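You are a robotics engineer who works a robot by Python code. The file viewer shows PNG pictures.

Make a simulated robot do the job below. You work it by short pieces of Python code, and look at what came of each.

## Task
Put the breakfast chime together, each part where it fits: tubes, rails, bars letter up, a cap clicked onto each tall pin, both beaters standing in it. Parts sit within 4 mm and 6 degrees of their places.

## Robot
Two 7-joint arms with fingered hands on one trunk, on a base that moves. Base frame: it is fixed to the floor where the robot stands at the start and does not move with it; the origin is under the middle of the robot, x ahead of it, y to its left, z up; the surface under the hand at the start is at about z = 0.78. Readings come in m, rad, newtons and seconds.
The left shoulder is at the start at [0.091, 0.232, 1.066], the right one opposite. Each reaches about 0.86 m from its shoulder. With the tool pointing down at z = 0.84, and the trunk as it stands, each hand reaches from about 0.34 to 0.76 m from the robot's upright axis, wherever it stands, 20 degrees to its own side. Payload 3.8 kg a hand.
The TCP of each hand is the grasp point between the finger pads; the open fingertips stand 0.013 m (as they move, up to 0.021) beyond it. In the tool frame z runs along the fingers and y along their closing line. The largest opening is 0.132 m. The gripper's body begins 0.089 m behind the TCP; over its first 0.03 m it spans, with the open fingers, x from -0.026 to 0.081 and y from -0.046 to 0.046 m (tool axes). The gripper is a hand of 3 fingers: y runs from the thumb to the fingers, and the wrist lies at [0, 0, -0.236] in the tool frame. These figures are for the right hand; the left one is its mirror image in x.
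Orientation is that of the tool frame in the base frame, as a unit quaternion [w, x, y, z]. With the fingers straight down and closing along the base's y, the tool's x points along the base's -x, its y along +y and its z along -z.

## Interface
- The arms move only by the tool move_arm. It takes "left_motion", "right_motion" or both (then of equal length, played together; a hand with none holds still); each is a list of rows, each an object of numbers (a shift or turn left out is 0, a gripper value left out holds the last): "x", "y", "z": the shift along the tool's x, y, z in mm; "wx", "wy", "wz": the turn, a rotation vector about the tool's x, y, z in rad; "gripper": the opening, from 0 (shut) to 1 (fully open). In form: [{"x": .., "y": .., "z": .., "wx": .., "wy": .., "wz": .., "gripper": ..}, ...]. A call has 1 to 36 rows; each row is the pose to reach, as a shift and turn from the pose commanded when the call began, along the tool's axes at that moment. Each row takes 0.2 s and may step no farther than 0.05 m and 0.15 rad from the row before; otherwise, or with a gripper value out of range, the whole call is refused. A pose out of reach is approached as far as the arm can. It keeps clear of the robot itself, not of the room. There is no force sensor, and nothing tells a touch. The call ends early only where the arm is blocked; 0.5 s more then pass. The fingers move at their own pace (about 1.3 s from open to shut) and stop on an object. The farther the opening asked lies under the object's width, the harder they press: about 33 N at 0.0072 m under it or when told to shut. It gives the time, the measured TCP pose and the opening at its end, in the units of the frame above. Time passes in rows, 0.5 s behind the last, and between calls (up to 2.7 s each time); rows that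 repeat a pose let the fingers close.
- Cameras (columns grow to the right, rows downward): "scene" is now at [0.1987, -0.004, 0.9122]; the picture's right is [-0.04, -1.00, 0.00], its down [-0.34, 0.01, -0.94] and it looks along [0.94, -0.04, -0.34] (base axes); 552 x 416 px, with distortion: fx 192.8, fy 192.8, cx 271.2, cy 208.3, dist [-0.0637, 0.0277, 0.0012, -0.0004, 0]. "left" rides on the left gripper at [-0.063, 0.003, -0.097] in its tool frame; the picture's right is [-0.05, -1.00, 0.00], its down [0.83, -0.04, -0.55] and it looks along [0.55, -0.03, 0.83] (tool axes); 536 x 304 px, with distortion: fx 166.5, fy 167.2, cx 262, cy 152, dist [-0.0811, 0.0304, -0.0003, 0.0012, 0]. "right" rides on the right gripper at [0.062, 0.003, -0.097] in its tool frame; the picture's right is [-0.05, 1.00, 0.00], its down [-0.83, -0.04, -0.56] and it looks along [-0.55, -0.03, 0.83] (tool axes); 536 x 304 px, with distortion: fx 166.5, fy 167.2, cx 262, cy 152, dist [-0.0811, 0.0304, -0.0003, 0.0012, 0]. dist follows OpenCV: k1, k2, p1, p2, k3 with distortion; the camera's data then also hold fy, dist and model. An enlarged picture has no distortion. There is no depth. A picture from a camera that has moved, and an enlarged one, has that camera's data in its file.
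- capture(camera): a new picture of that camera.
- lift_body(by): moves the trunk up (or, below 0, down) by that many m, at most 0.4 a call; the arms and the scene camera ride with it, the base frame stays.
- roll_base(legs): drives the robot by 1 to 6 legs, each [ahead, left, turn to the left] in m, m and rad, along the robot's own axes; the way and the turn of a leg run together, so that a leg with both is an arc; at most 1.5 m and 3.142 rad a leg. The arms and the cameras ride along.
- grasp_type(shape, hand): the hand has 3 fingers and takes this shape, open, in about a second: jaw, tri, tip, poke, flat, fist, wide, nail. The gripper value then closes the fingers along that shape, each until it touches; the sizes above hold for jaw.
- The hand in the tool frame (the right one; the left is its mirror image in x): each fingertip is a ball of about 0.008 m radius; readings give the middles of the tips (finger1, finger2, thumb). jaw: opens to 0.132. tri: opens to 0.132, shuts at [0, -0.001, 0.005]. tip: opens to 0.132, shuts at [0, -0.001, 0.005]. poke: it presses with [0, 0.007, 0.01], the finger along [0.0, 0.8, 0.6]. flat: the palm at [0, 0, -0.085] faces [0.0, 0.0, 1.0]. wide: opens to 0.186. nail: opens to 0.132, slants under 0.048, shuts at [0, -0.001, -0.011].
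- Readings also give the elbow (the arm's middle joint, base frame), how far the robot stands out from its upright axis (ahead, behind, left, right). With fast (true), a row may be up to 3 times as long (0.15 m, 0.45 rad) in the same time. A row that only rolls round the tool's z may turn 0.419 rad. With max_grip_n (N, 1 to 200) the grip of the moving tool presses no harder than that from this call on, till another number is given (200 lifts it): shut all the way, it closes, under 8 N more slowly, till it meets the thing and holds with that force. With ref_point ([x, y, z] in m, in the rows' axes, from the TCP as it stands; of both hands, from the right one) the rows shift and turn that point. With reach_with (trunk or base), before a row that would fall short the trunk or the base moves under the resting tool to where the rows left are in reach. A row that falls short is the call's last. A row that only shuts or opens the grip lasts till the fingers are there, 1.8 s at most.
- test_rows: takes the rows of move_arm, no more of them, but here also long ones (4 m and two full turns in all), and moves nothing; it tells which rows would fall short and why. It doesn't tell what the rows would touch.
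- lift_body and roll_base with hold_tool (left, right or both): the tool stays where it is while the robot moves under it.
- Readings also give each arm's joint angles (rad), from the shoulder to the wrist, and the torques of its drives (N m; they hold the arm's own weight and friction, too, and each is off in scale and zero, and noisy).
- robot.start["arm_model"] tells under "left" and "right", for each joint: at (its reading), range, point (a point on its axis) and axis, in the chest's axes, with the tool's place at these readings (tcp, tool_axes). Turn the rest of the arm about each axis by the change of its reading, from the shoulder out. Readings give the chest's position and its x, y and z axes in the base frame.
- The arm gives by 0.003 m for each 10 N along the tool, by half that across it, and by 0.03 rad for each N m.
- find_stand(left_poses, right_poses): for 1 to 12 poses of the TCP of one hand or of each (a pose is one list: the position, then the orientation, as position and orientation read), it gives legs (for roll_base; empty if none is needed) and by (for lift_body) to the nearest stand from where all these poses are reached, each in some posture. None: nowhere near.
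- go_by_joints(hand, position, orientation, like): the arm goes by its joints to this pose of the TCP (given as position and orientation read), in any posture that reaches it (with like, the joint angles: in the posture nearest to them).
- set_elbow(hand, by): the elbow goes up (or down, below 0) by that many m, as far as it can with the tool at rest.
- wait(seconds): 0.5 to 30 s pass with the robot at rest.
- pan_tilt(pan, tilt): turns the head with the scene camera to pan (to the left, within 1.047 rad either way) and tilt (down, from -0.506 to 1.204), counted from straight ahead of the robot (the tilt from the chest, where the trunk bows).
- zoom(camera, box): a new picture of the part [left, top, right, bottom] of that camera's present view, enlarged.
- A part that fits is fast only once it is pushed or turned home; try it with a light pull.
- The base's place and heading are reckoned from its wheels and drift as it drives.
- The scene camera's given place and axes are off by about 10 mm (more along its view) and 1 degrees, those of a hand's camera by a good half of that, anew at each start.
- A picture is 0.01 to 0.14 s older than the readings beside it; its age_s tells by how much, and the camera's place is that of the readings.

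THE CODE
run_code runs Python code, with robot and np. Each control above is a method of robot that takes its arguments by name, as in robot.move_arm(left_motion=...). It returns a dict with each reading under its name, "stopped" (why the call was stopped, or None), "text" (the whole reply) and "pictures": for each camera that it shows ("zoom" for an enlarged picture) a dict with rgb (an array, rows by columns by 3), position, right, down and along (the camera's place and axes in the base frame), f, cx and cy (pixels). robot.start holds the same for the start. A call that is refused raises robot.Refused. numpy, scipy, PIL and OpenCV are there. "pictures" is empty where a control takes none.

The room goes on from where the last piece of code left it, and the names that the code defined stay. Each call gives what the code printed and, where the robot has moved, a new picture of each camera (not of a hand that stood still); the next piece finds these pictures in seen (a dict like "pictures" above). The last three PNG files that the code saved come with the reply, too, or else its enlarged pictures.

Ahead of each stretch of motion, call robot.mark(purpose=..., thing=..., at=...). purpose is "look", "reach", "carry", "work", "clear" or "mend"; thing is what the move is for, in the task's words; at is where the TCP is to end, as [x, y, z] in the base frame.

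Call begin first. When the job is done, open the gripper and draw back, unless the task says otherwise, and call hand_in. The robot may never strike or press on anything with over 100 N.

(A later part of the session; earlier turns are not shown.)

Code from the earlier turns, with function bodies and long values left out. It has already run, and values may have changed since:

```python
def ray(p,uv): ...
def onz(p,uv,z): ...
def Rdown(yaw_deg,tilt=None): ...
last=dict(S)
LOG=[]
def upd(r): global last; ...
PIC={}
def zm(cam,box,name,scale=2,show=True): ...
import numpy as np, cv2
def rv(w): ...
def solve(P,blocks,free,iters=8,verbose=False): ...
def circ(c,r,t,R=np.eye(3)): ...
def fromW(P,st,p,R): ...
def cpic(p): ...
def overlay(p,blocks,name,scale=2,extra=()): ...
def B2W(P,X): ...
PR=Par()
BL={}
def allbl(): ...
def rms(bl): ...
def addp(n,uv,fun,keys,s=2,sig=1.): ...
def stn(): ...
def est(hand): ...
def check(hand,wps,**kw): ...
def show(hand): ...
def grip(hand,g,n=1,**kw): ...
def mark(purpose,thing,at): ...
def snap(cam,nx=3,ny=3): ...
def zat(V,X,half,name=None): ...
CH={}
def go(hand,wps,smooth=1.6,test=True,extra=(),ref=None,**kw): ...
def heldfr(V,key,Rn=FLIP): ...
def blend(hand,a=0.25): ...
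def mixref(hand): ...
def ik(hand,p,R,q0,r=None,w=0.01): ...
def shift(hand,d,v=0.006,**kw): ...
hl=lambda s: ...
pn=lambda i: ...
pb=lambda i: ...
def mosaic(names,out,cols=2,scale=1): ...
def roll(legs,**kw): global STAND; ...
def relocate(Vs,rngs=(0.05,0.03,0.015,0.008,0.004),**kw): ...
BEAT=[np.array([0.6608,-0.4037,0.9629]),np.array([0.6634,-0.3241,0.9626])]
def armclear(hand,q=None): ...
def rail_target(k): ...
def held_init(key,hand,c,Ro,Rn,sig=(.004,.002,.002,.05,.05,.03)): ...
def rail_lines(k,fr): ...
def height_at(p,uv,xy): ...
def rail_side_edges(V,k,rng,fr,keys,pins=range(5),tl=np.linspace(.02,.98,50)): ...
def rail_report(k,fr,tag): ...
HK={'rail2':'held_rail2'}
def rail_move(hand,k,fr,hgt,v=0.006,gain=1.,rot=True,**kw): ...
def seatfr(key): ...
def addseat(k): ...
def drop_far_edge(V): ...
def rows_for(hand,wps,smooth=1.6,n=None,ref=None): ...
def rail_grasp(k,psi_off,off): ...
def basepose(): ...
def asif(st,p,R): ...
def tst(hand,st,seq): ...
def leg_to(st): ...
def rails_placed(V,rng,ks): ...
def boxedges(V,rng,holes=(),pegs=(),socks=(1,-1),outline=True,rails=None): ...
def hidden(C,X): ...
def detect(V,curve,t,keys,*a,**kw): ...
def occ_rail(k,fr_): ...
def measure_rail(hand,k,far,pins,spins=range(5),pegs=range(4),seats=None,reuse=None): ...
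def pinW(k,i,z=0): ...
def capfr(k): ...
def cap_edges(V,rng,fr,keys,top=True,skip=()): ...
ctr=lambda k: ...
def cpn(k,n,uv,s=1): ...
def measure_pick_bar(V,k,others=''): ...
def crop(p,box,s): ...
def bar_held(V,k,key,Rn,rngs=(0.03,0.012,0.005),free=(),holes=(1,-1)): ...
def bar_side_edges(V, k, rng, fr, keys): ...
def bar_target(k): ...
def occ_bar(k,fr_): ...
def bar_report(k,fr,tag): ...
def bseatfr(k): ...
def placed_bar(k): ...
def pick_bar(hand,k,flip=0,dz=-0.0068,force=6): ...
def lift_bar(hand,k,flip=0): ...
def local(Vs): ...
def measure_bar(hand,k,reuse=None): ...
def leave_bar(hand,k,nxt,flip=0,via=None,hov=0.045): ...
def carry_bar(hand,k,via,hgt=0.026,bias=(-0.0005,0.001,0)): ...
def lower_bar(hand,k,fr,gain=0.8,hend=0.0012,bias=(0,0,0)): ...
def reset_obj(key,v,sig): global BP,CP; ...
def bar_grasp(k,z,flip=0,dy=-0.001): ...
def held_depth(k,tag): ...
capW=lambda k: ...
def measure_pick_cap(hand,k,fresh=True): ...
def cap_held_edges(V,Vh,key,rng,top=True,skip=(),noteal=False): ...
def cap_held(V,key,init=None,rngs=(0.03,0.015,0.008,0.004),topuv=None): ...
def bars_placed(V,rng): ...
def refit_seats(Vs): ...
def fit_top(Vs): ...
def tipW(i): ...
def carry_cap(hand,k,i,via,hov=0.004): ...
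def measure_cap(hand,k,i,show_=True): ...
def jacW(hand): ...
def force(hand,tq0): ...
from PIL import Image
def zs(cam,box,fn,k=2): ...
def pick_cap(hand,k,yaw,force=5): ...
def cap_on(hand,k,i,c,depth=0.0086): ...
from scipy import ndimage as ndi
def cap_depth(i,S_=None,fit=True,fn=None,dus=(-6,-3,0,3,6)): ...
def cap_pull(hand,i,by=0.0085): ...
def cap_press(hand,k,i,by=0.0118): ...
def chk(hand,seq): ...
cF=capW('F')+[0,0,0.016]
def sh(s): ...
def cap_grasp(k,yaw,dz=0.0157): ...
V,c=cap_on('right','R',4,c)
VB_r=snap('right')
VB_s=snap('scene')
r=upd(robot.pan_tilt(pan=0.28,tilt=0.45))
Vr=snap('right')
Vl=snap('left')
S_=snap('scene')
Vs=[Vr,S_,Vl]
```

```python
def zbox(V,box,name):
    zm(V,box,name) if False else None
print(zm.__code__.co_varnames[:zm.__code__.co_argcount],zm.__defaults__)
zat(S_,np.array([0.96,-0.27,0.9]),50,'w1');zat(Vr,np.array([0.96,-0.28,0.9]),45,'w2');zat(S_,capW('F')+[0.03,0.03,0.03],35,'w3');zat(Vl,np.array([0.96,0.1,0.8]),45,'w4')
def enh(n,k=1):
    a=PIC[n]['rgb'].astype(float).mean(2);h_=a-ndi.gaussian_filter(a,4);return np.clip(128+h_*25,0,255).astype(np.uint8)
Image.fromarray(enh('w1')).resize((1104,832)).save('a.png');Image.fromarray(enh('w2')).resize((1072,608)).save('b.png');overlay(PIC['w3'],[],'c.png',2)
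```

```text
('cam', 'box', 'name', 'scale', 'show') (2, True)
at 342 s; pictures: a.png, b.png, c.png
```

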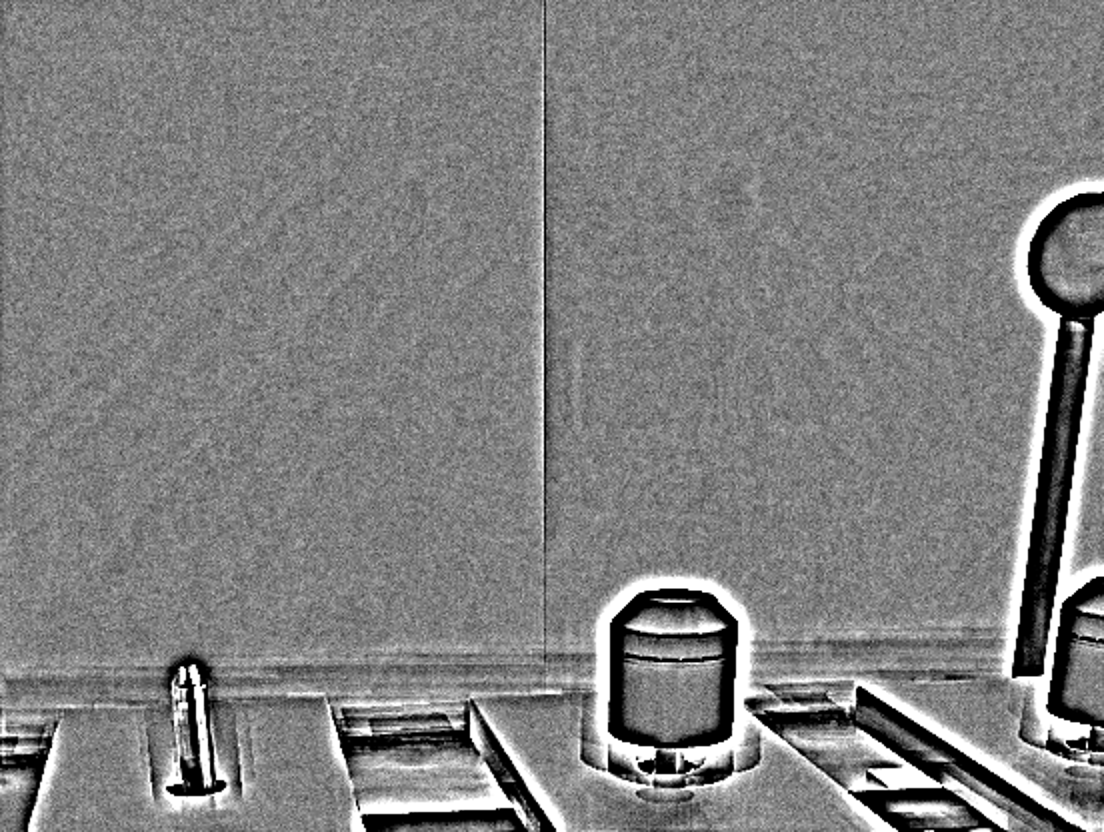

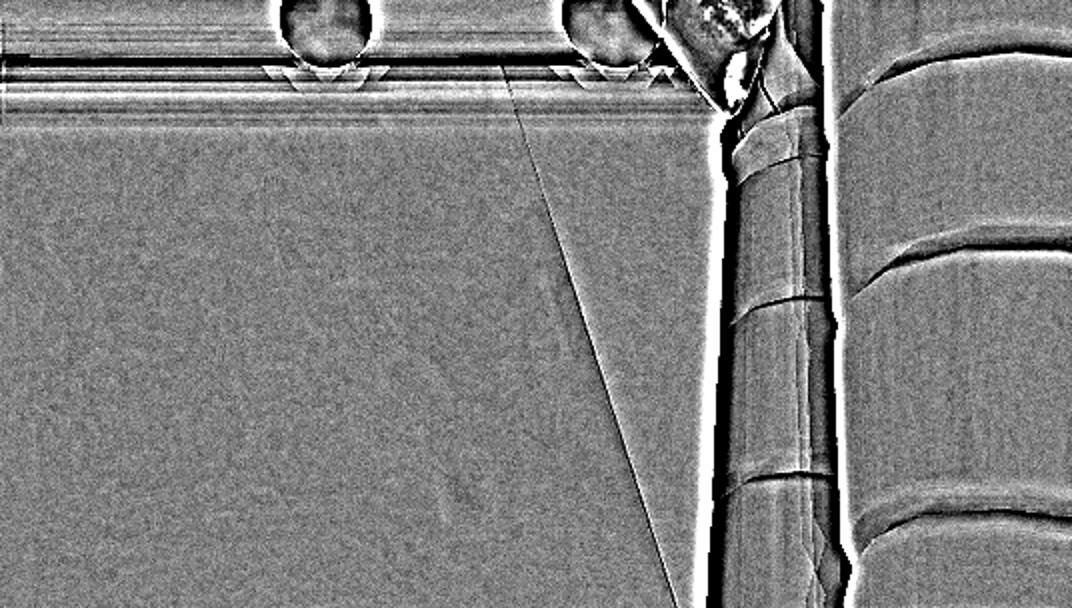

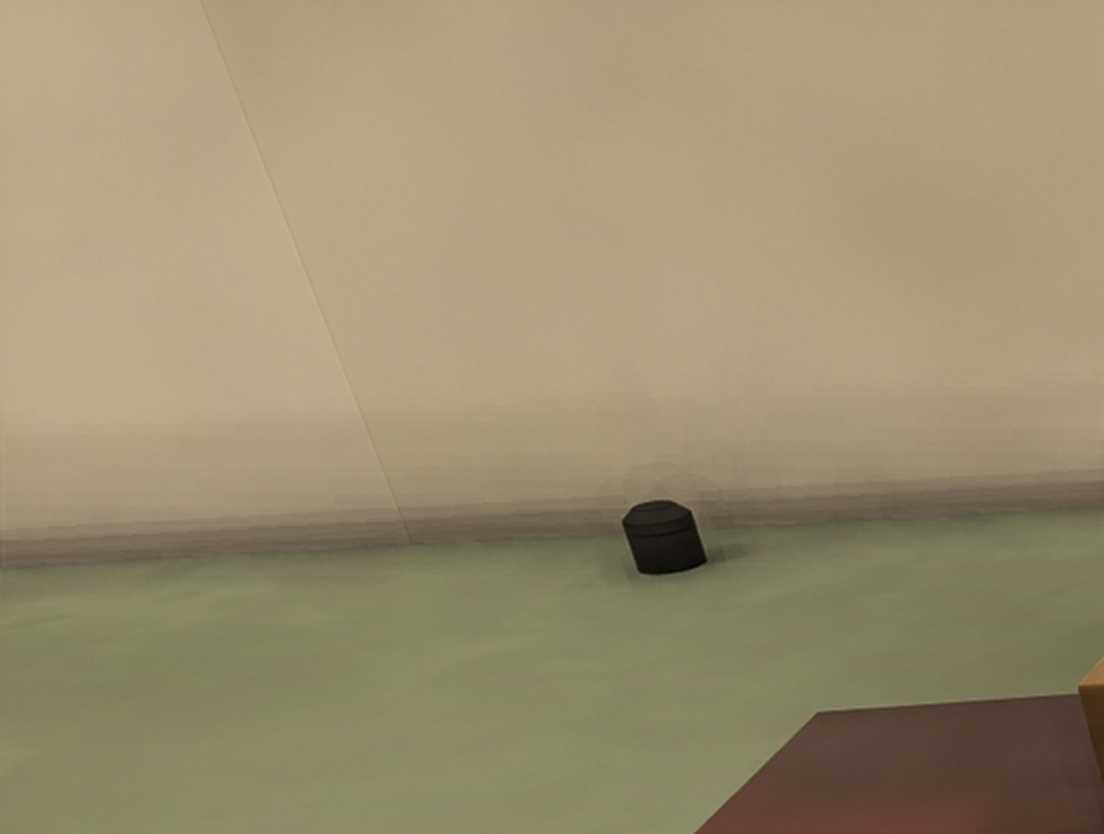

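```python
def rayW(n,uv):
    p=cpic(PIC[n]);d=ray(p,np.array(uv,float)/2-0.25);return (np.array(p['position']),np.array(d)) if not isinstance(d,tuple) else d
o1,d1=rayW('w1',(544.5,300));o2,d2=rayW('w2',(593,340));print(o1,d1,o2,d2)
t=np.linalg.solve(np.c_[d1[:2],-d2[:2]],(o2-o1)[:2]);print('seam',o1+t[0]*d1,o2+t[1]*d2)
for n,uv in (('w2',(100,62)),('w2',(480,63)),('w3',(100,562)),('w3',(410,545)),('w3',(1000,516))):
    print(n,onz(cpic(PIC[n]),np.array(uv,float)/2-0.25,0.7801))
print([k for k in PIC.keys()][-400:-330])
print(type(LOG[139]),LOG[138]['left_position'],LOG[139]['left_position'],LOG[140]['left_position'])
```

```text
[ 0.3113 -0.1161  0.9607] [ 0.9737 -0.2268 -0.0213] [ 0.4139 -0.4447  1.1523] [ 0.8745  0.304  -0.378 ]
seam [ 0.9389 -0.2622  0.947 ] [ 0.9389 -0.2622  0.9254]
w2 [ 0.9307 -0.4909  0.7801]
w2 [ 0.9393 -0.2753  0.7801]
w3 [0.9491 0.3036 0.7801]
w3 [0.9469 0.233  0.7801]
w3 [0.9391 0.0888 0.7801]
['S135_', 'S135_00', 'S135_01', 'S135_02', 'S135_10', 'S135_11', 'S135_12', 'S135_20', 'S135_21', 'S135_22', 'L136_', 'L136_00', 'L136_01', 'L136_02', 'L136_10', 'L136_11', 'L136_12', 'L136_20', 'L136_21', 'L136_22', 'S136_', 'S136_00', 'S136_01', 'S136_02', 'S136_10', 'S136_11', 'S136_12', 'S136_20', 'S136_21', 'S136_22', 'zc136', 'zw136', 'zs136', 'zs136_2', 'zs136_4', 'L137_', 'L137_00', 'L137_01', 'L137_02', 'L137_10', 'L137_11', 'L137_12', 'L137_20', 'L137_21', 'L137_22', 'S137_', 'S137_00', 'S137_01', 'S137_02', 'S137_10', 'S137_11', 'S137_12', 'S137_20', 'S137_21', 'S137_22', 'zc137', 'zw137', 'zs137', 'zs137_2', 'zs137_4', 'L139_', 'L139_00', 'zc139', 'S139_', 'S139_00', 'S139_01', 'S139_02', 'S139_10', 'S139_11', 'S139_12']
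<class 'dict'> [0.6042, -0.0694, 0.8299] [0.6061, -0.0679, 0.7944] [0.6061, -0.0678, 0.7946]
at 342 s; pictures: none, as the robot has not moved
```

```python
print('cap front',onz(cpic(PIC['w3']),np.array([670,574.])/2-0.25,0.7801),'edge',onz(cpic(PIC['w3']),np.array([680,533.])/2-0.25,0.7801))
print([k for k in PIC if k.startswith('S139')])
pt=np.array([0.6040,-0.0698,0.8302]);Rt=Rdown(-22)@rv([-0.02,0,0]);t=np.linspace(0,2*np.pi,40)
ex=[circ(pt-Rt[:,2]*H,r_,t,Rt) for H,r_ in ((0.14,0.03),(0.16,0.035),(0.19,0.04),(0.236,0.05))]+[np.array([pt,pt-Rt[:,2]*0.3])]
overlay(PIC['S139_00'],[],'a.png',2,extra=ex)
def Rlean(yaw,th): return Rdown(yaw)@rv([0,np.radians(th),0])
Rg=Rlean(-181,9);print(np.round(Rg,3))
```

```text
cap front [0.9058 0.1567 0.7801] edge [0.9422 0.1679 0.7801]
['S139_', 'S139_00', 'S139_01', 'S139_02', 'S139_10', 'S139_11', 'S139_12', 'S139_20', 'S139_21', 'S139_22']
[[ 0.988 -0.017  0.156]
 [-0.017 -1.    -0.003]
 [ 0.156  0.    -0.988]]
at 342 s; pictures: a.png
```

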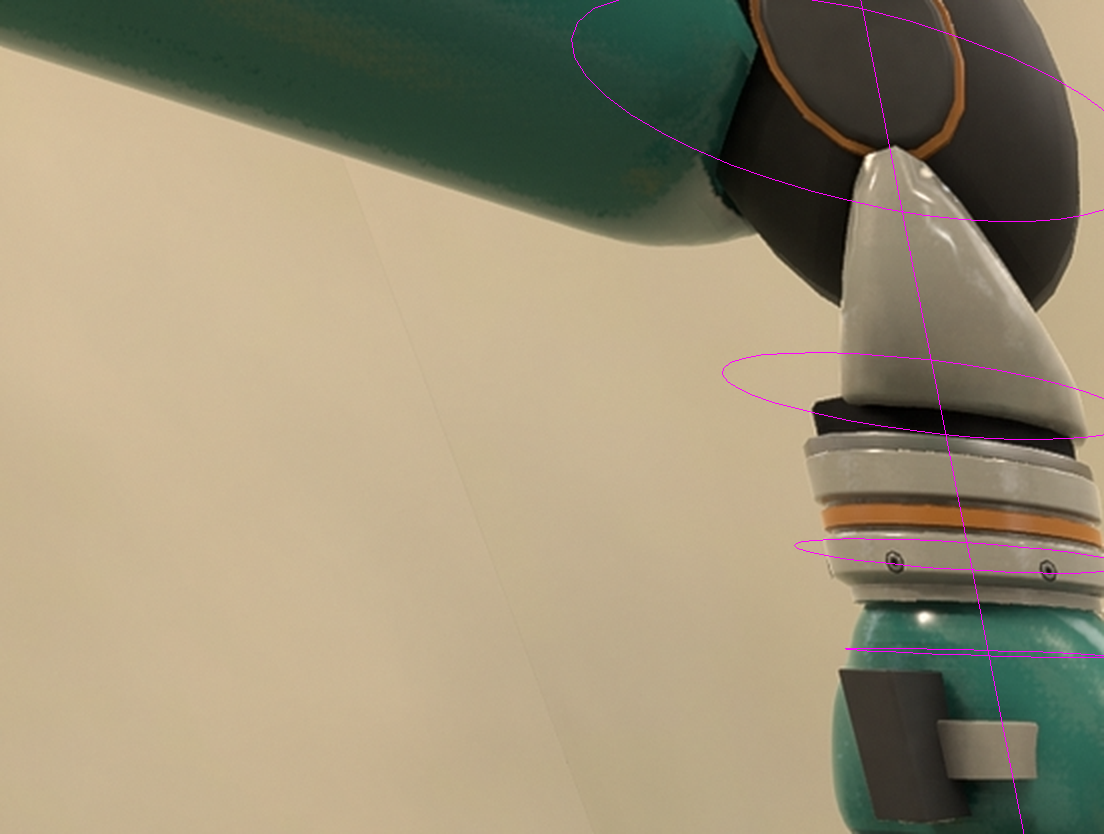

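```python
def cap_grasp(k,yaw,dz=0.0158):
    if k=='F':
        R=Rlean(yaw,7)@rv([-0.012,0,0]);return capW(k)+[0,0,0.0110]-R@[0,0.0020,0.0050],R
    R=Rdown(yaw)@rv([-0.025,0,0]);return capW(k)+[0,0,dz]-R@[0,0.0020,0],R
pg,Rg=cap_grasp('F',-181);print(pg)
wps=[(np.array([0.75,0.07,0.96]),Rlean(-85,0),None,0.045),(np.array([0.82,0.13,0.91]),Rlean(-150,4),None,0.04),(pg+[-0.022,0,0.042],Rg,None,0.025)]
print(check('left',wps+[(pg,Rg,None,0.02)])[1][:300])
mark('reach','cap',pg)
go('left',wps)
V=measure_pick_cap('left','F');blend('left')
zat(V,capW('F')+[0.02,0,0],60,'t1');overlay(PIC['t1'],[],'b.png',2,extra=[np.array([[x,0.10,0.7801],[x,0.22,0.7801]]) for x in (0.935,0.945,0.955)])
```

```text
[0.9141 0.1617 0.796 ]
left hand would fall short: row 15, 16, 17, 18, 19, 20, 21, 22, 23, 24, 25 (row 15: joint 7 at its end (1 is at the shoulder); short by 0.003 m and 0.035 rad; another posture of the arm reaches the last pose; with reach_with the robot looks for a place from which the rows are in reach)
Traceback (most recent call last):
  File "code156", line 9, in <module>
    go('left',wps)
    ~~^^^^^^^^^^^^
  File "code21", line 13, in go
    if 'every row' not in t: raise RuntimeError(t)
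                             ^^^^^^^^^^^^^^^^^^^^^
RuntimeError: left hand would fall short: row 16, 17, 18, 19, 20, 21, 22, 23 (row 16: joint 7 at its end (1 is at the shoulder); short by 0.011 m and 0.122 rad; another posture of the arm reaches the last pose; with reach_with the robot looks for a place from which the rows are in reach)
at 342 s; pictures: scene
```

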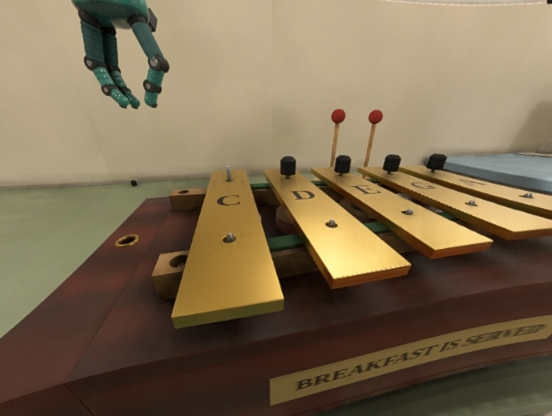

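```python
pg,Rg=cap_grasp('F',179)
wps=[(np.array([0.74,0.06,0.965]),Rlean(45,0),None,0.045),(np.array([0.79,0.11,0.93]),Rlean(115,2),None,0.04),(np.array([0.84,0.14,0.89]),Rlean(165,6),None,0.04),(pg+[-0.022,0,0.042],Rg,None,0.025)]
res=check('left',wps+[(pg,Rg,None,0.02)])[1];print(res[:400])
q=np.array(last['left_joint angles'])
for p_,R_,_,_ in wps+[(pg,Rg,0,0)]:
    pb,Rb=fromW(PR,stn(),p_,R_);q,e,el=ik('left',pb,Rb,q);print(np.round(q,2),round(e,4))
if 'every row' in res:
    mark('reach','cap',pg)
    go('left',wps)
    V=measure_pick_cap('left','F');blend('left')
    zat(V,capW('F')+[0.02,0,0],60,'t1');overlay(PIC['t1'],[],'b.png',2,extra=[np.array([[x,0.10,0.7801],[x,0.22,0.7801]]) for x in (0.935,0.945,0.955)])
```

```text
every row is in reach
[ 1.92  1.66 -1.37  1.72 -1.32  1.59  0.23] 0.0
[ 1.86  1.68 -1.45  1.54 -1.32  1.47  1.21] 0.0
[ 1.79  1.64 -1.51  1.39 -1.36  1.31  1.96] 0.0
[ 1.69  1.49 -1.53  1.08 -1.32  1.21  2.01] 0.0
[ 1.62  1.35 -1.52  0.86 -1.28  1.17  1.91] 0.0
left t 347.9 p [892.8048 161.5709 839.4016] rpy [  0.76   6.92 178.9 ] open 0.0241 tips [[-0.012, 0.0199, 0.005], [0.0117, 0.0202, 0.0048], [0.0003, -0.021, 0.0038]] q [1.669, 1.485, -1.494, 1.073, -1.33, 1.227, 2.012] tq [9.97, 6.74, 8.3, 0.15, -0.15, 0.04, 0.03]
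  miss mm [ 0.7415 -0.114   1.3524]
cap F [914.1975 160.3794] view [ 0.0133 -0.0234 -0.4252 -0.4553  0.4125 -0.0087] (118, 0.54, 0.18) in tool [13.979   0.1028 60.9471]
  est-chain mm [0.9906 0.0776 0.8918] deg [-0.1322  0.1342 -0.1129]
at 348 s; pictures: scene, left, a.png, b.png
```

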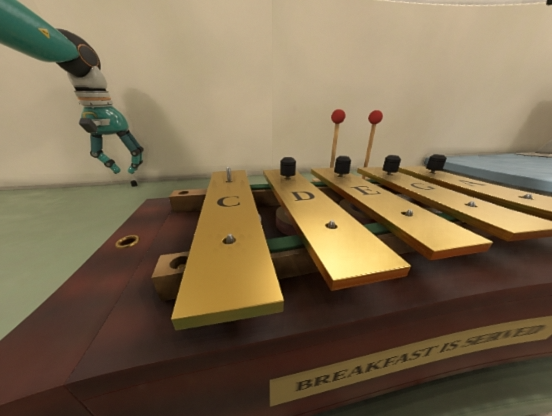

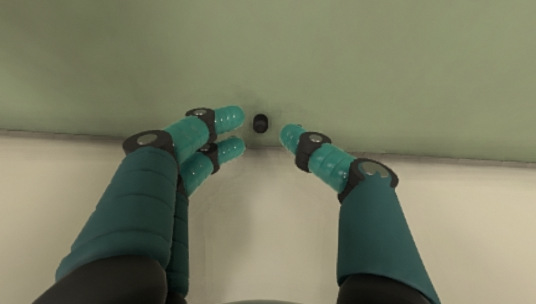

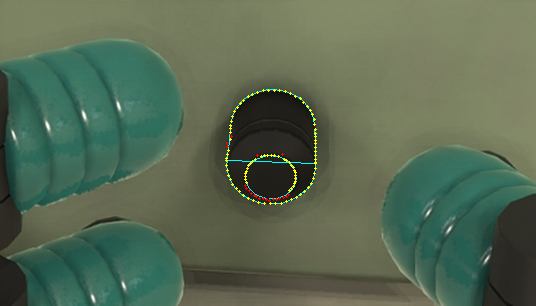

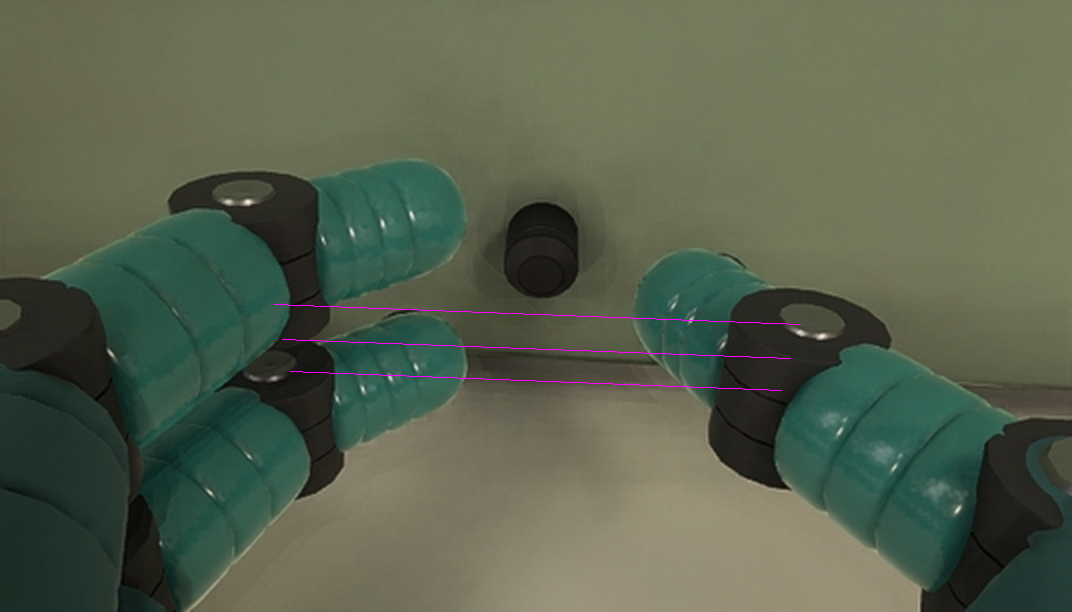

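```python
def pick_cap(hand,k,yaw,force=5):
    pg,R=cap_grasp(k,yaw);go(hand,[(pg+[-0.003,0,0.014],R,None,0.014),(pg,R,None,0.007)],ref=mixref(hand))
    V=measure_pick_cap(hand,k,fresh=False);pg,R=cap_grasp(k,yaw);e=est(hand)[0]-pg;print('err',e*1000)
    if e[2]>0.0007 or e[2]<-0.0016 or np.linalg.norm(e[:2])>0.002: shift(hand,-e*0.8,v=0.003)
    grip(hand,0,max_grip_n=force)
    V=snap(hand,1,1);L=len(LOG);zat(V,capW(k)+[0,0,0.008],26,'zc%d'%L);key='held_cap%s_%d'%(k,L)
    p,R=est(hand);c=R.T@(capW(k)-p);n=R.T@[0,0,-1.]
    cap_held(V,key,init=[c[0],0.0017,c[2],-n[1],n[0],0]);HK['cap'+k]=key
    overlay(PIC['zc%d'%L],allbl(),'a.png',2);return V
V=pick_cap('left','F',179)
S_=snap('scene',1,1);zat(S_,capW('F')+[0,0,0.03],35,'t1');overlay(PIC['t1'],[],'b.png',2)
```

```text
left t 349.6 p [913.3094 160.7379 795.8911] rpy [  0.69   6.89 178.77] open 0.0241 tips [[-0.012, 0.0199, 0.005], [0.0117, 0.0202, 0.0048], [0.0003, -0.021, 0.0038]] q [1.595, 1.354, -1.485, 0.869, -1.297, 1.178, 1.909] tq [10.25, 8.09, 6.75, 0.38, -0.07, -0.16, 0.0]
  miss mm [-0.3177 -1.7116 -0.1582]
cap F [914.1973 160.379 ] view [ 0.1394  0.8585  0.1424 -0.3016  0.9516  0.0061] (116, 0.99, 0.2) in tool [-1.8449  1.5296 16.2035]
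err [ 0.5169 -0.3334  0.3487]
left t 350.9 p [913.5326 161.3566 796.282 ] rpy [  0.68   6.91 178.88] open 0.006 tips [[-0.012, 0.0103, 0.005], [0.0122, 0.0112, 0.0051], [-0.0002, -0.0126, 0.0041]] q [1.595, 1.356, -1.485, 0.869, -1.297, 1.178, 1.911] tq [9.98, 8.0, 6.77, 0.43, -0.08, -0.14, 0.02]
held_capF_171 [-1.38  0.57 17.85] tilt in tool deg [  5.4 -13.4] (66, 1.74, 0.45) bottom [914.9557 160.8966 778.7163]
at 351 s; pictures: scene, left, a.png, b.png
```

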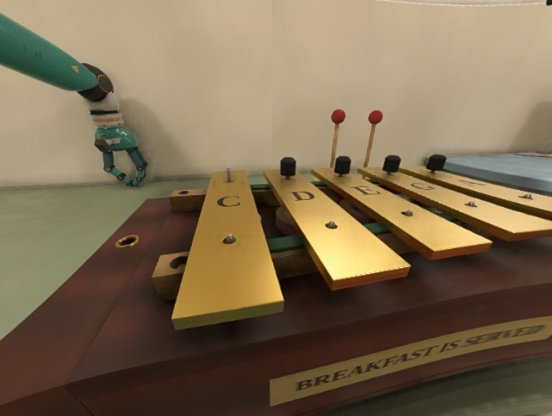

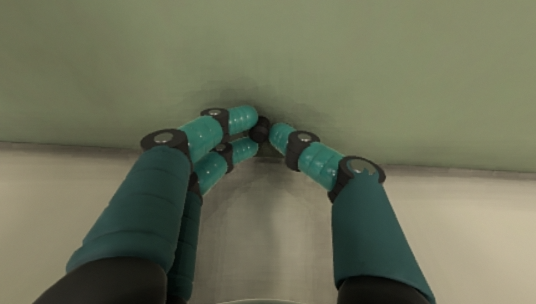

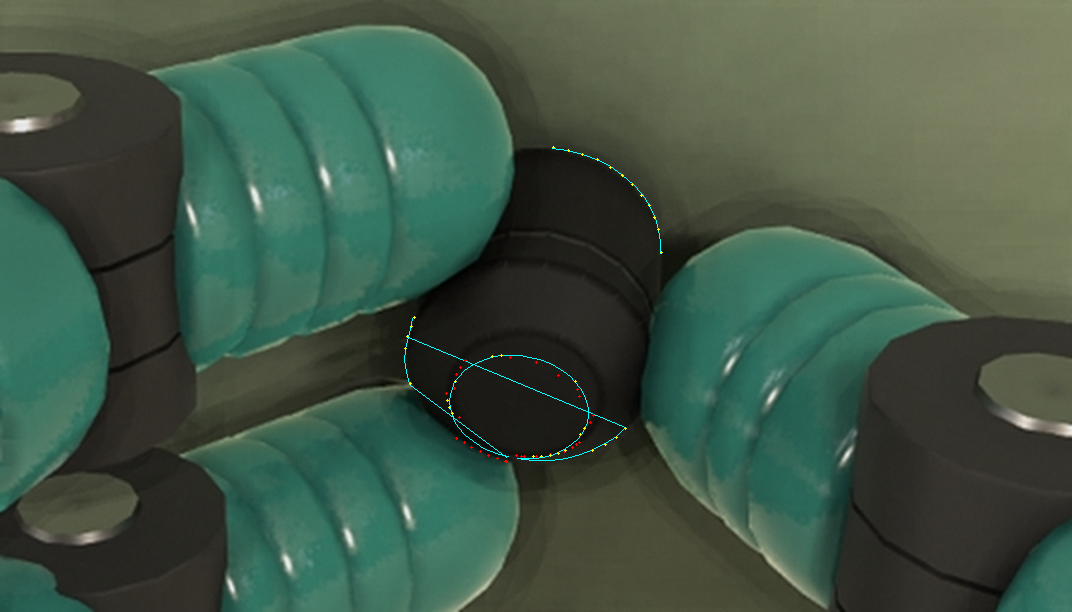

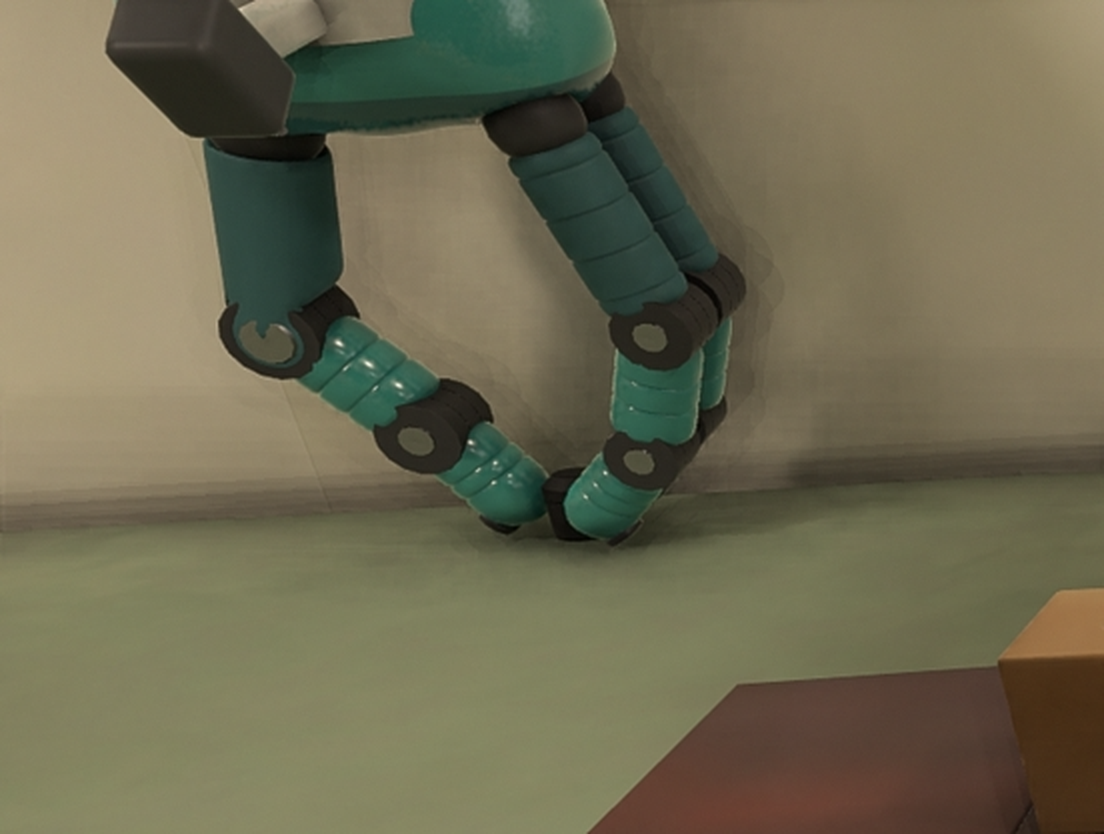

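```python
key=HK['capF'];L=171
PR.add(key,[-0.0015,0.0017,0.0160,0.02,-0.12,0],[.002,.002,.001,.1,.1,1e-5])
cap_held(V,key,rngs=(0.006,0.004,0.004),topuv=(PIC['zc171'],np.array([523,392.])/2))
overlay(PIC['zc171'],allbl(),'a.png',2)
```

```text
Traceback (most recent call last):
  File "code159", line 3, in <module>
    cap_held(V,key,rngs=(0.006,0.004,0.004),topuv=(PIC['zc171'],np.array([523,392.])/2))
    ~~~~~~~~^^^^^^^^^^^^^^^^^^^^^^^^^^^^^^^^^^^^^^^^^^^^^^^^^^^^^^^^^^^^^^^^^^^^^^^^^^^^
  File "code107", line 27, in cap_held
    ex=[] if topuv is None else [addp(topuv[0],topuv[1],lambda P:(lambda c,R:c+R[:,2]*P['capg'][3])(*heldfr(V,key)(P)),[key],sig=1.5)]
                                 ~~~~^^^^^^^^^^^^^^^^^^^^^^^^^^^^^^^^^^^^^^^^^^^^^^^^^^^^^^^^^^^^^^^^^^^^^^^^^^^^^^^^^^^^^^^^^^^^^^^^
  File "code16", line 3, in addp
    def addp(n,uv,fun,keys,s=2,sig=1.): return ptobs(PIC[n],h(*uv,s),fun,keys,sig,tag=n)
                                                     ~~~^^^
TypeError: unhashable type: 'dict'
at 351 s; pictures: none, as the robot has not moved
```

```python
cap_held(V,key,rngs=(0.006,0.004,0.004),topuv=('zc171',(523,392)))
overlay(PIC['zc171'],allbl(),'a.png',2)
```

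```text
held_capF_171 [-1.6   0.66 16.13] tilt in tool deg [ 3.9 -7. ] (76, 0.94, 0.25) bottom [914.53   160.8381 780.3953]
at 351 s; pictures: a.png
```

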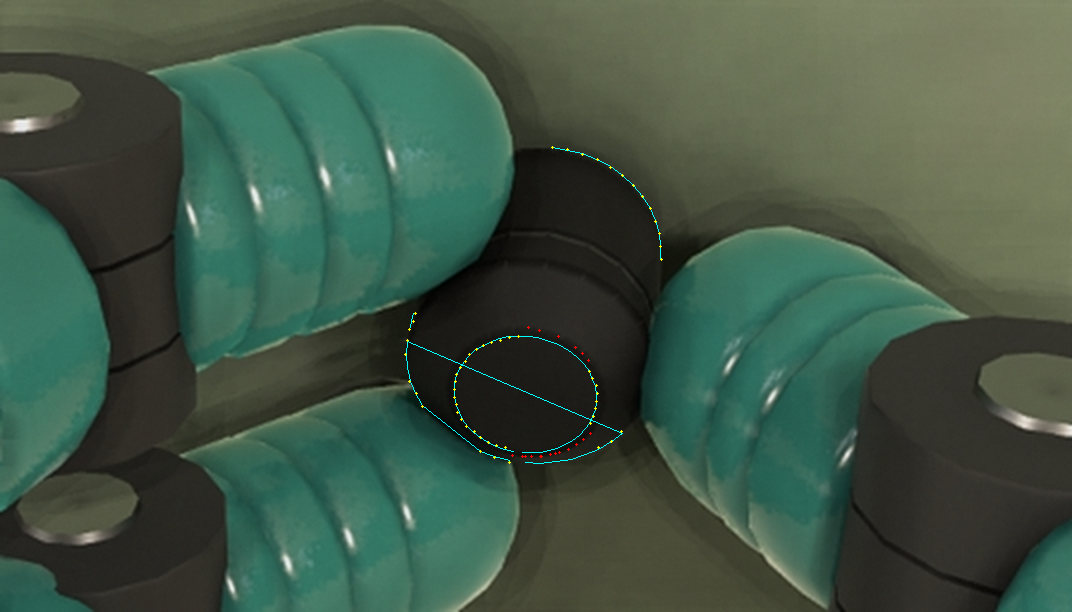

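```python
blend('left',0.5)
e=PR[HK['capF']].copy();tl=rv([-0.04,0.11,0]);R1=Rdown(90)@tl;p1=tipW(0)+[0,0,0.0045]-R1@e[:3];p0,R_=CH['left']
wps=[(p0+[-0.012,0,0.03],R_,None,0.016),(np.array([0.84,0.135,0.89]),Rdown(170)@tl,None,0.04),(np.array([0.68,0.03,0.965]),Rdown(130)@tl,None,0.045),(np.array([0.53,-0.085,0.98]),Rdown(95)@tl,None,0.045),(p1+[0,0,0.025],R1,None,0.03),(p1,R1,None,0.012)]
res=check('left',wps+[(p1-[0,0,0.03],R1,None,0.02)])[1];print(res[:300])
if 'every row' in res:
    mark('carry','cap',p1-[0,0,0.014]);go('left',wps,ref=CH['left'])
    V,c=measure_cap('left','F',0)
```

```text
est-chain mm [ 0.9208 -0.7509  0.8664] deg [-0.0495  0.1282 -0.214 ]
every row is in reach
left t 355.4 p [ 490.5945 -118.1365  939.0354] rpy [ 2.25  6.39 90.35] open 0.0048 tips [[-0.0121, 0.0102, 0.0048], [0.0122, 0.0112, 0.0051], [-0.0011, -0.0112, 0.0042]] q [2.035, 1.278, -1.312, 2.36, -1.326, 1.37, 2.047] tq [9.35, 2.17, 7.98, 0.83, -0.06, -0.08, 0.06]
  miss mm [-1.0249 -1.878  -0.956 ]
held_capF_172 [-1.77  1.27 15.48] tilt in tool deg [ 0.9 -7. ] (47, 4.35, 0.66) bottom [ 488.9292 -118.0921  923.7771]
[('v_left_172', (360, 0.43, 0.07), [-0.2, 0.1, -0.2, -0.1, 0.6, -0.1]), ('v_scene_172', (760, 0.47, 0.11), [0.3, -0.1, 0.2, 0.1, 0.8, -0.2])]
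cap bottom - pin tip mm [-1.62 -1.51  4.31] lean deg [ 1.4 -0.6]
at 355 s; pictures: scene, left, a.png, b.png
```

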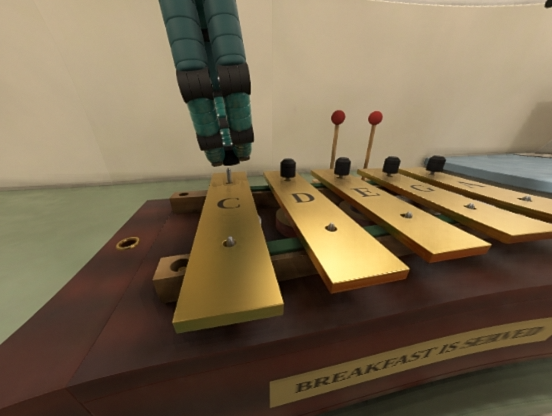

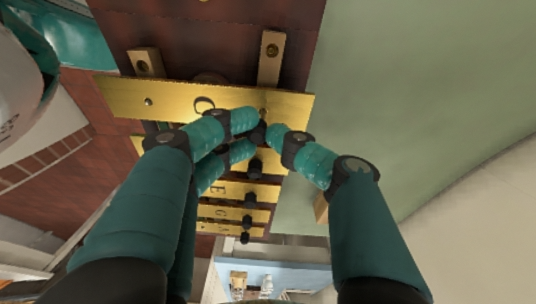

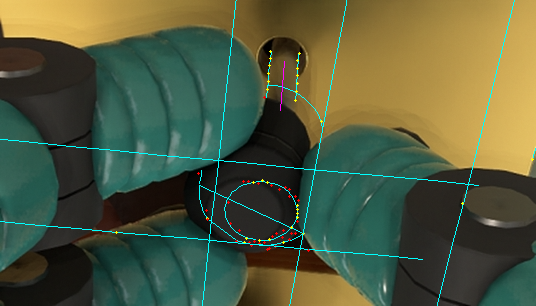

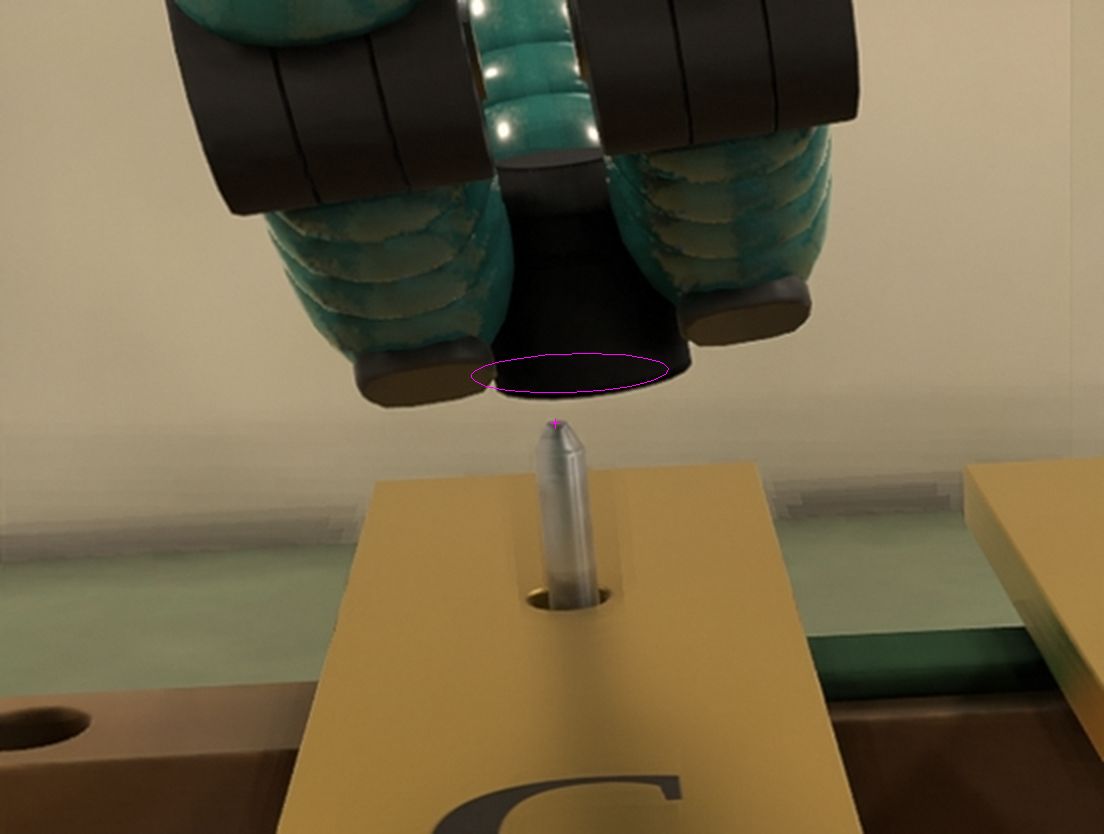

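```python
key=HK['capF'];L=172
PR.add(key,[-0.0003,0.003,0.0152,0.0,-0.04,0],[.002,.002,.001,.1,.1,1e-5])
cap_held(V,key,rngs=(0.012,0.008,0.004,0.004),topuv=('zc172',(504,416)))
c,Ro=heldfr(V,key)(PR);print('cap bottom - pin tip mm',np.round((c-tipW(0))*1000,2),'lean deg',np.round(np.degrees(Ro[:2,2]),1))
t=np.linspace(0,2*np.pi,40);ex=[circ(c,PR['capg'][0],t,Ro),circ(c+Ro[:,2]*0.0162,PR['capg'][2],t,Ro),tipW(0)]
overlay(PIC['zc172'],allbl(),'a.png',2);overlay(PIC['zs172'],[],'b.png',2,extra=ex)
```

```text
held_capF_172 [-0.33  2.88 14.33] tilt in tool deg [1.6 1. ] (70, 1.65, 0.37) bottom [ 487.1932 -119.3099  924.9779]
cap bottom - pin tip mm [-3.17 -2.81  5.67] lean deg [0.7 7.4]
at 355 s; pictures: a.png, b.png
```

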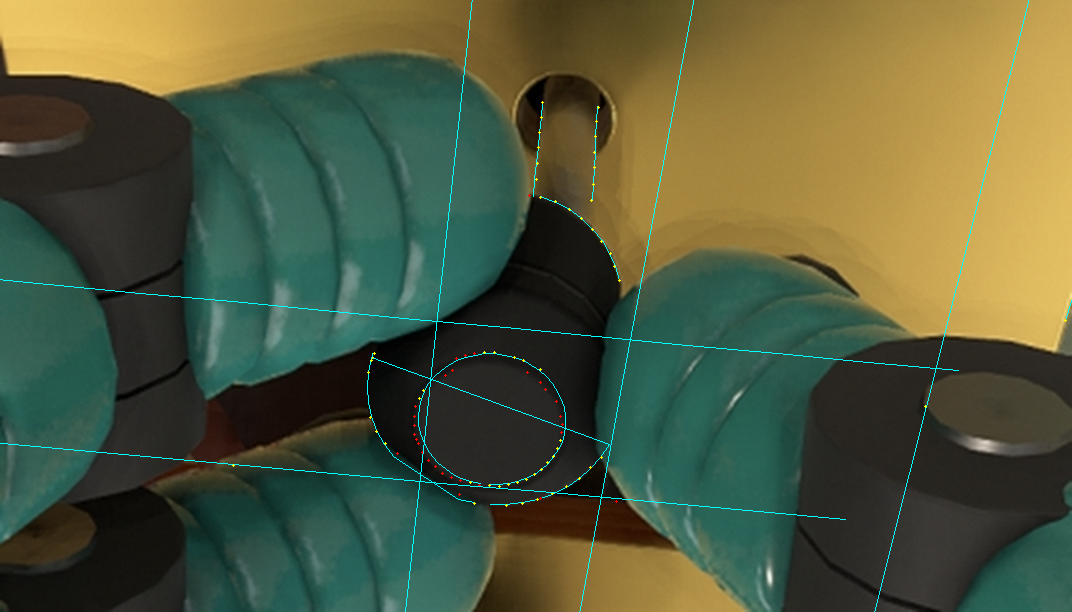

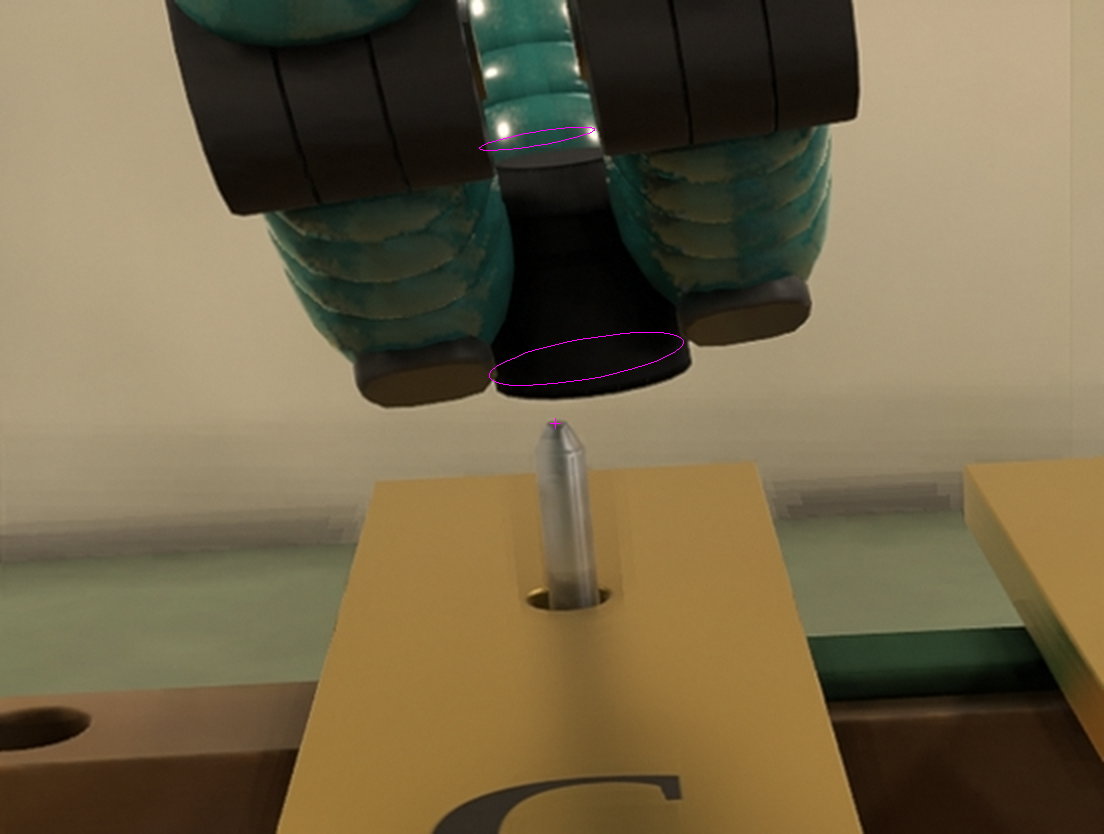

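```python
def held_joint(V,key,sn,bot,top):
    f0=lambda P:heldfr(V,key)(P)[0];f1=lambda P:(lambda c,R:c+R[:,2]*P['capg'][3])(*heldfr(V,key)(P))
    ex=[addp(sn,bot,f0,[key],sig=0.3),addp(sn,top,f1,[key],sig=0.5)]
    for rng in (0.004,0.004):
        BL[(key,V['name'])]=cap_held_edges(V,V,key,rng,top=True);solve(PR,BL[(key,V['name'])]+ex,[key])
    c,Ro=heldfr(V,key)(PR);print(np.round(PR[key][:3]*1000,2),np.degrees(PR[key][3:5]),rms(BL[(key,V['name'])]));return c,Ro
c,Ro=held_joint(V,key,'zs172',(593,373),(551,159))
print('cap bottom - pin tip mm',np.round((c-tipW(0))*1000,2),'lean deg',np.round(np.degrees(Ro[:2,2]),1))
ex=[circ(c,PR['capg'][0],t,Ro),circ(c+Ro[:,2]*0.0162,PR['capg'][2],t,Ro),tipW(0)]
overlay(PIC['zc172'],allbl(),'a.png',2);overlay(PIC['zs172'],[],'b.png',2,extra=ex)
```

```text
[-0.04  2.88 15.46] [ 2.1971 -1.6205] (72, 0.86, 0.14)
cap bottom - pin tip mm [-3.21 -3.23  4.58] lean deg [0.1 4.8]
at 355 s; pictures: a.png, b.png
```

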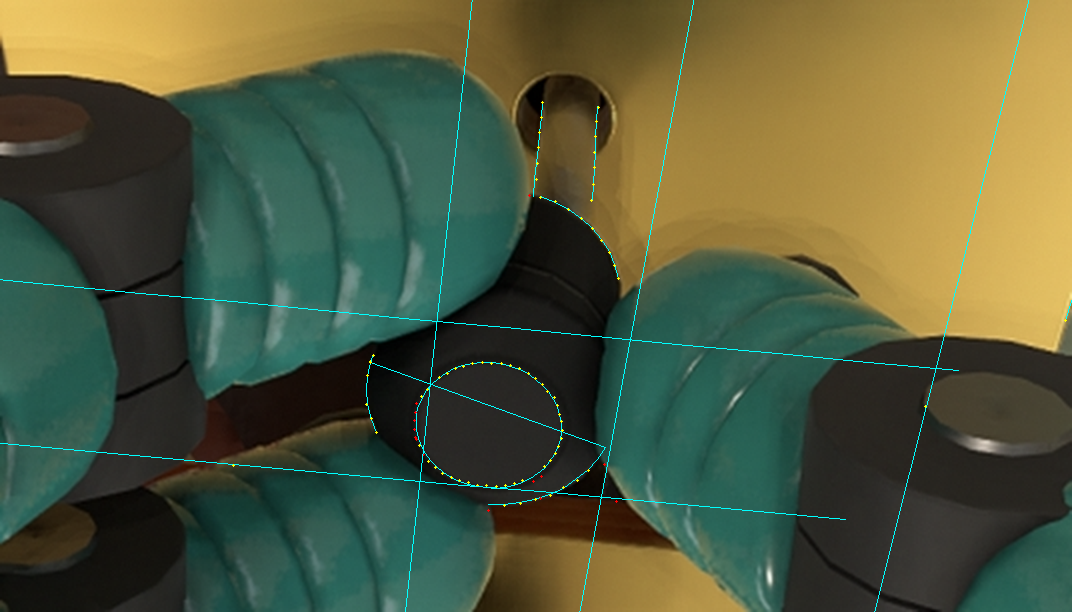

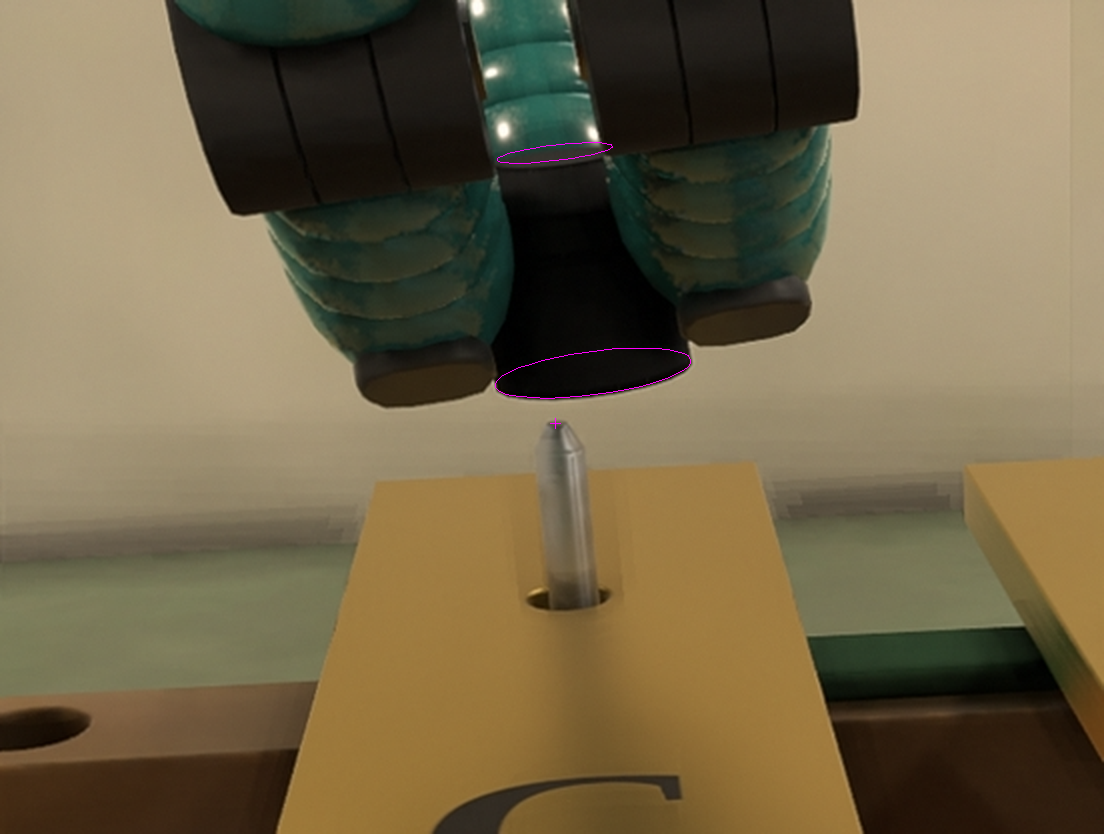

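```python
p,R=CH['left'];e=PR[key][:3].copy();dR=rv([np.radians(5.3),0,0]);R2=dR@R
cb=p+R@e;d=tipW(0)+[0,0,0.003]-c
p2=cb+d*np.array([0.95,0.95,1])-R2@e
go('left',[(p2,R2,None,0.003)],ref=CH['left'])
V,c=measure_cap('left','F',0)
```

```text
left t 356.3 p [ 493.9922 -115.8939  937.4249] rpy [ 2.43  0.97 90.31] open 0.0048 tips [[-0.0121, 0.0102, 0.0048], [0.0122, 0.0112, 0.0051], [-0.0011, -0.0112, 0.0042]] q [2.056, 1.216, -1.337, 2.295, -1.288, 1.45, 2.04] tq [9.7, 2.33, 8.21, 0.68, 0.01, 0.09, 0.0]
  miss mm [-0.681  -1.2921 -1.0719]
held_capF_173 [-0.11  2.87 15.22] tilt in tool deg [ 2.1 -1.4] (73, 0.57, 0.15) bottom [ 490.4228 -116.1244  922.6918]
[('v_left_173', (367, 0.41, 0.09), [-0.1, -1.1, -0.2, -5.7, -2.6, 0.3]), ('v_scene_173', (756, 0.46, 0.11), [0.3, -0.1, 0.1, 0.2, 0.9, -0.1])]
cap bottom - pin tip mm [-0.01 -0.81  3.19] lean deg [ 0.2 -0.1]
at 356 s; pictures: scene, left, a.png, b.png
```

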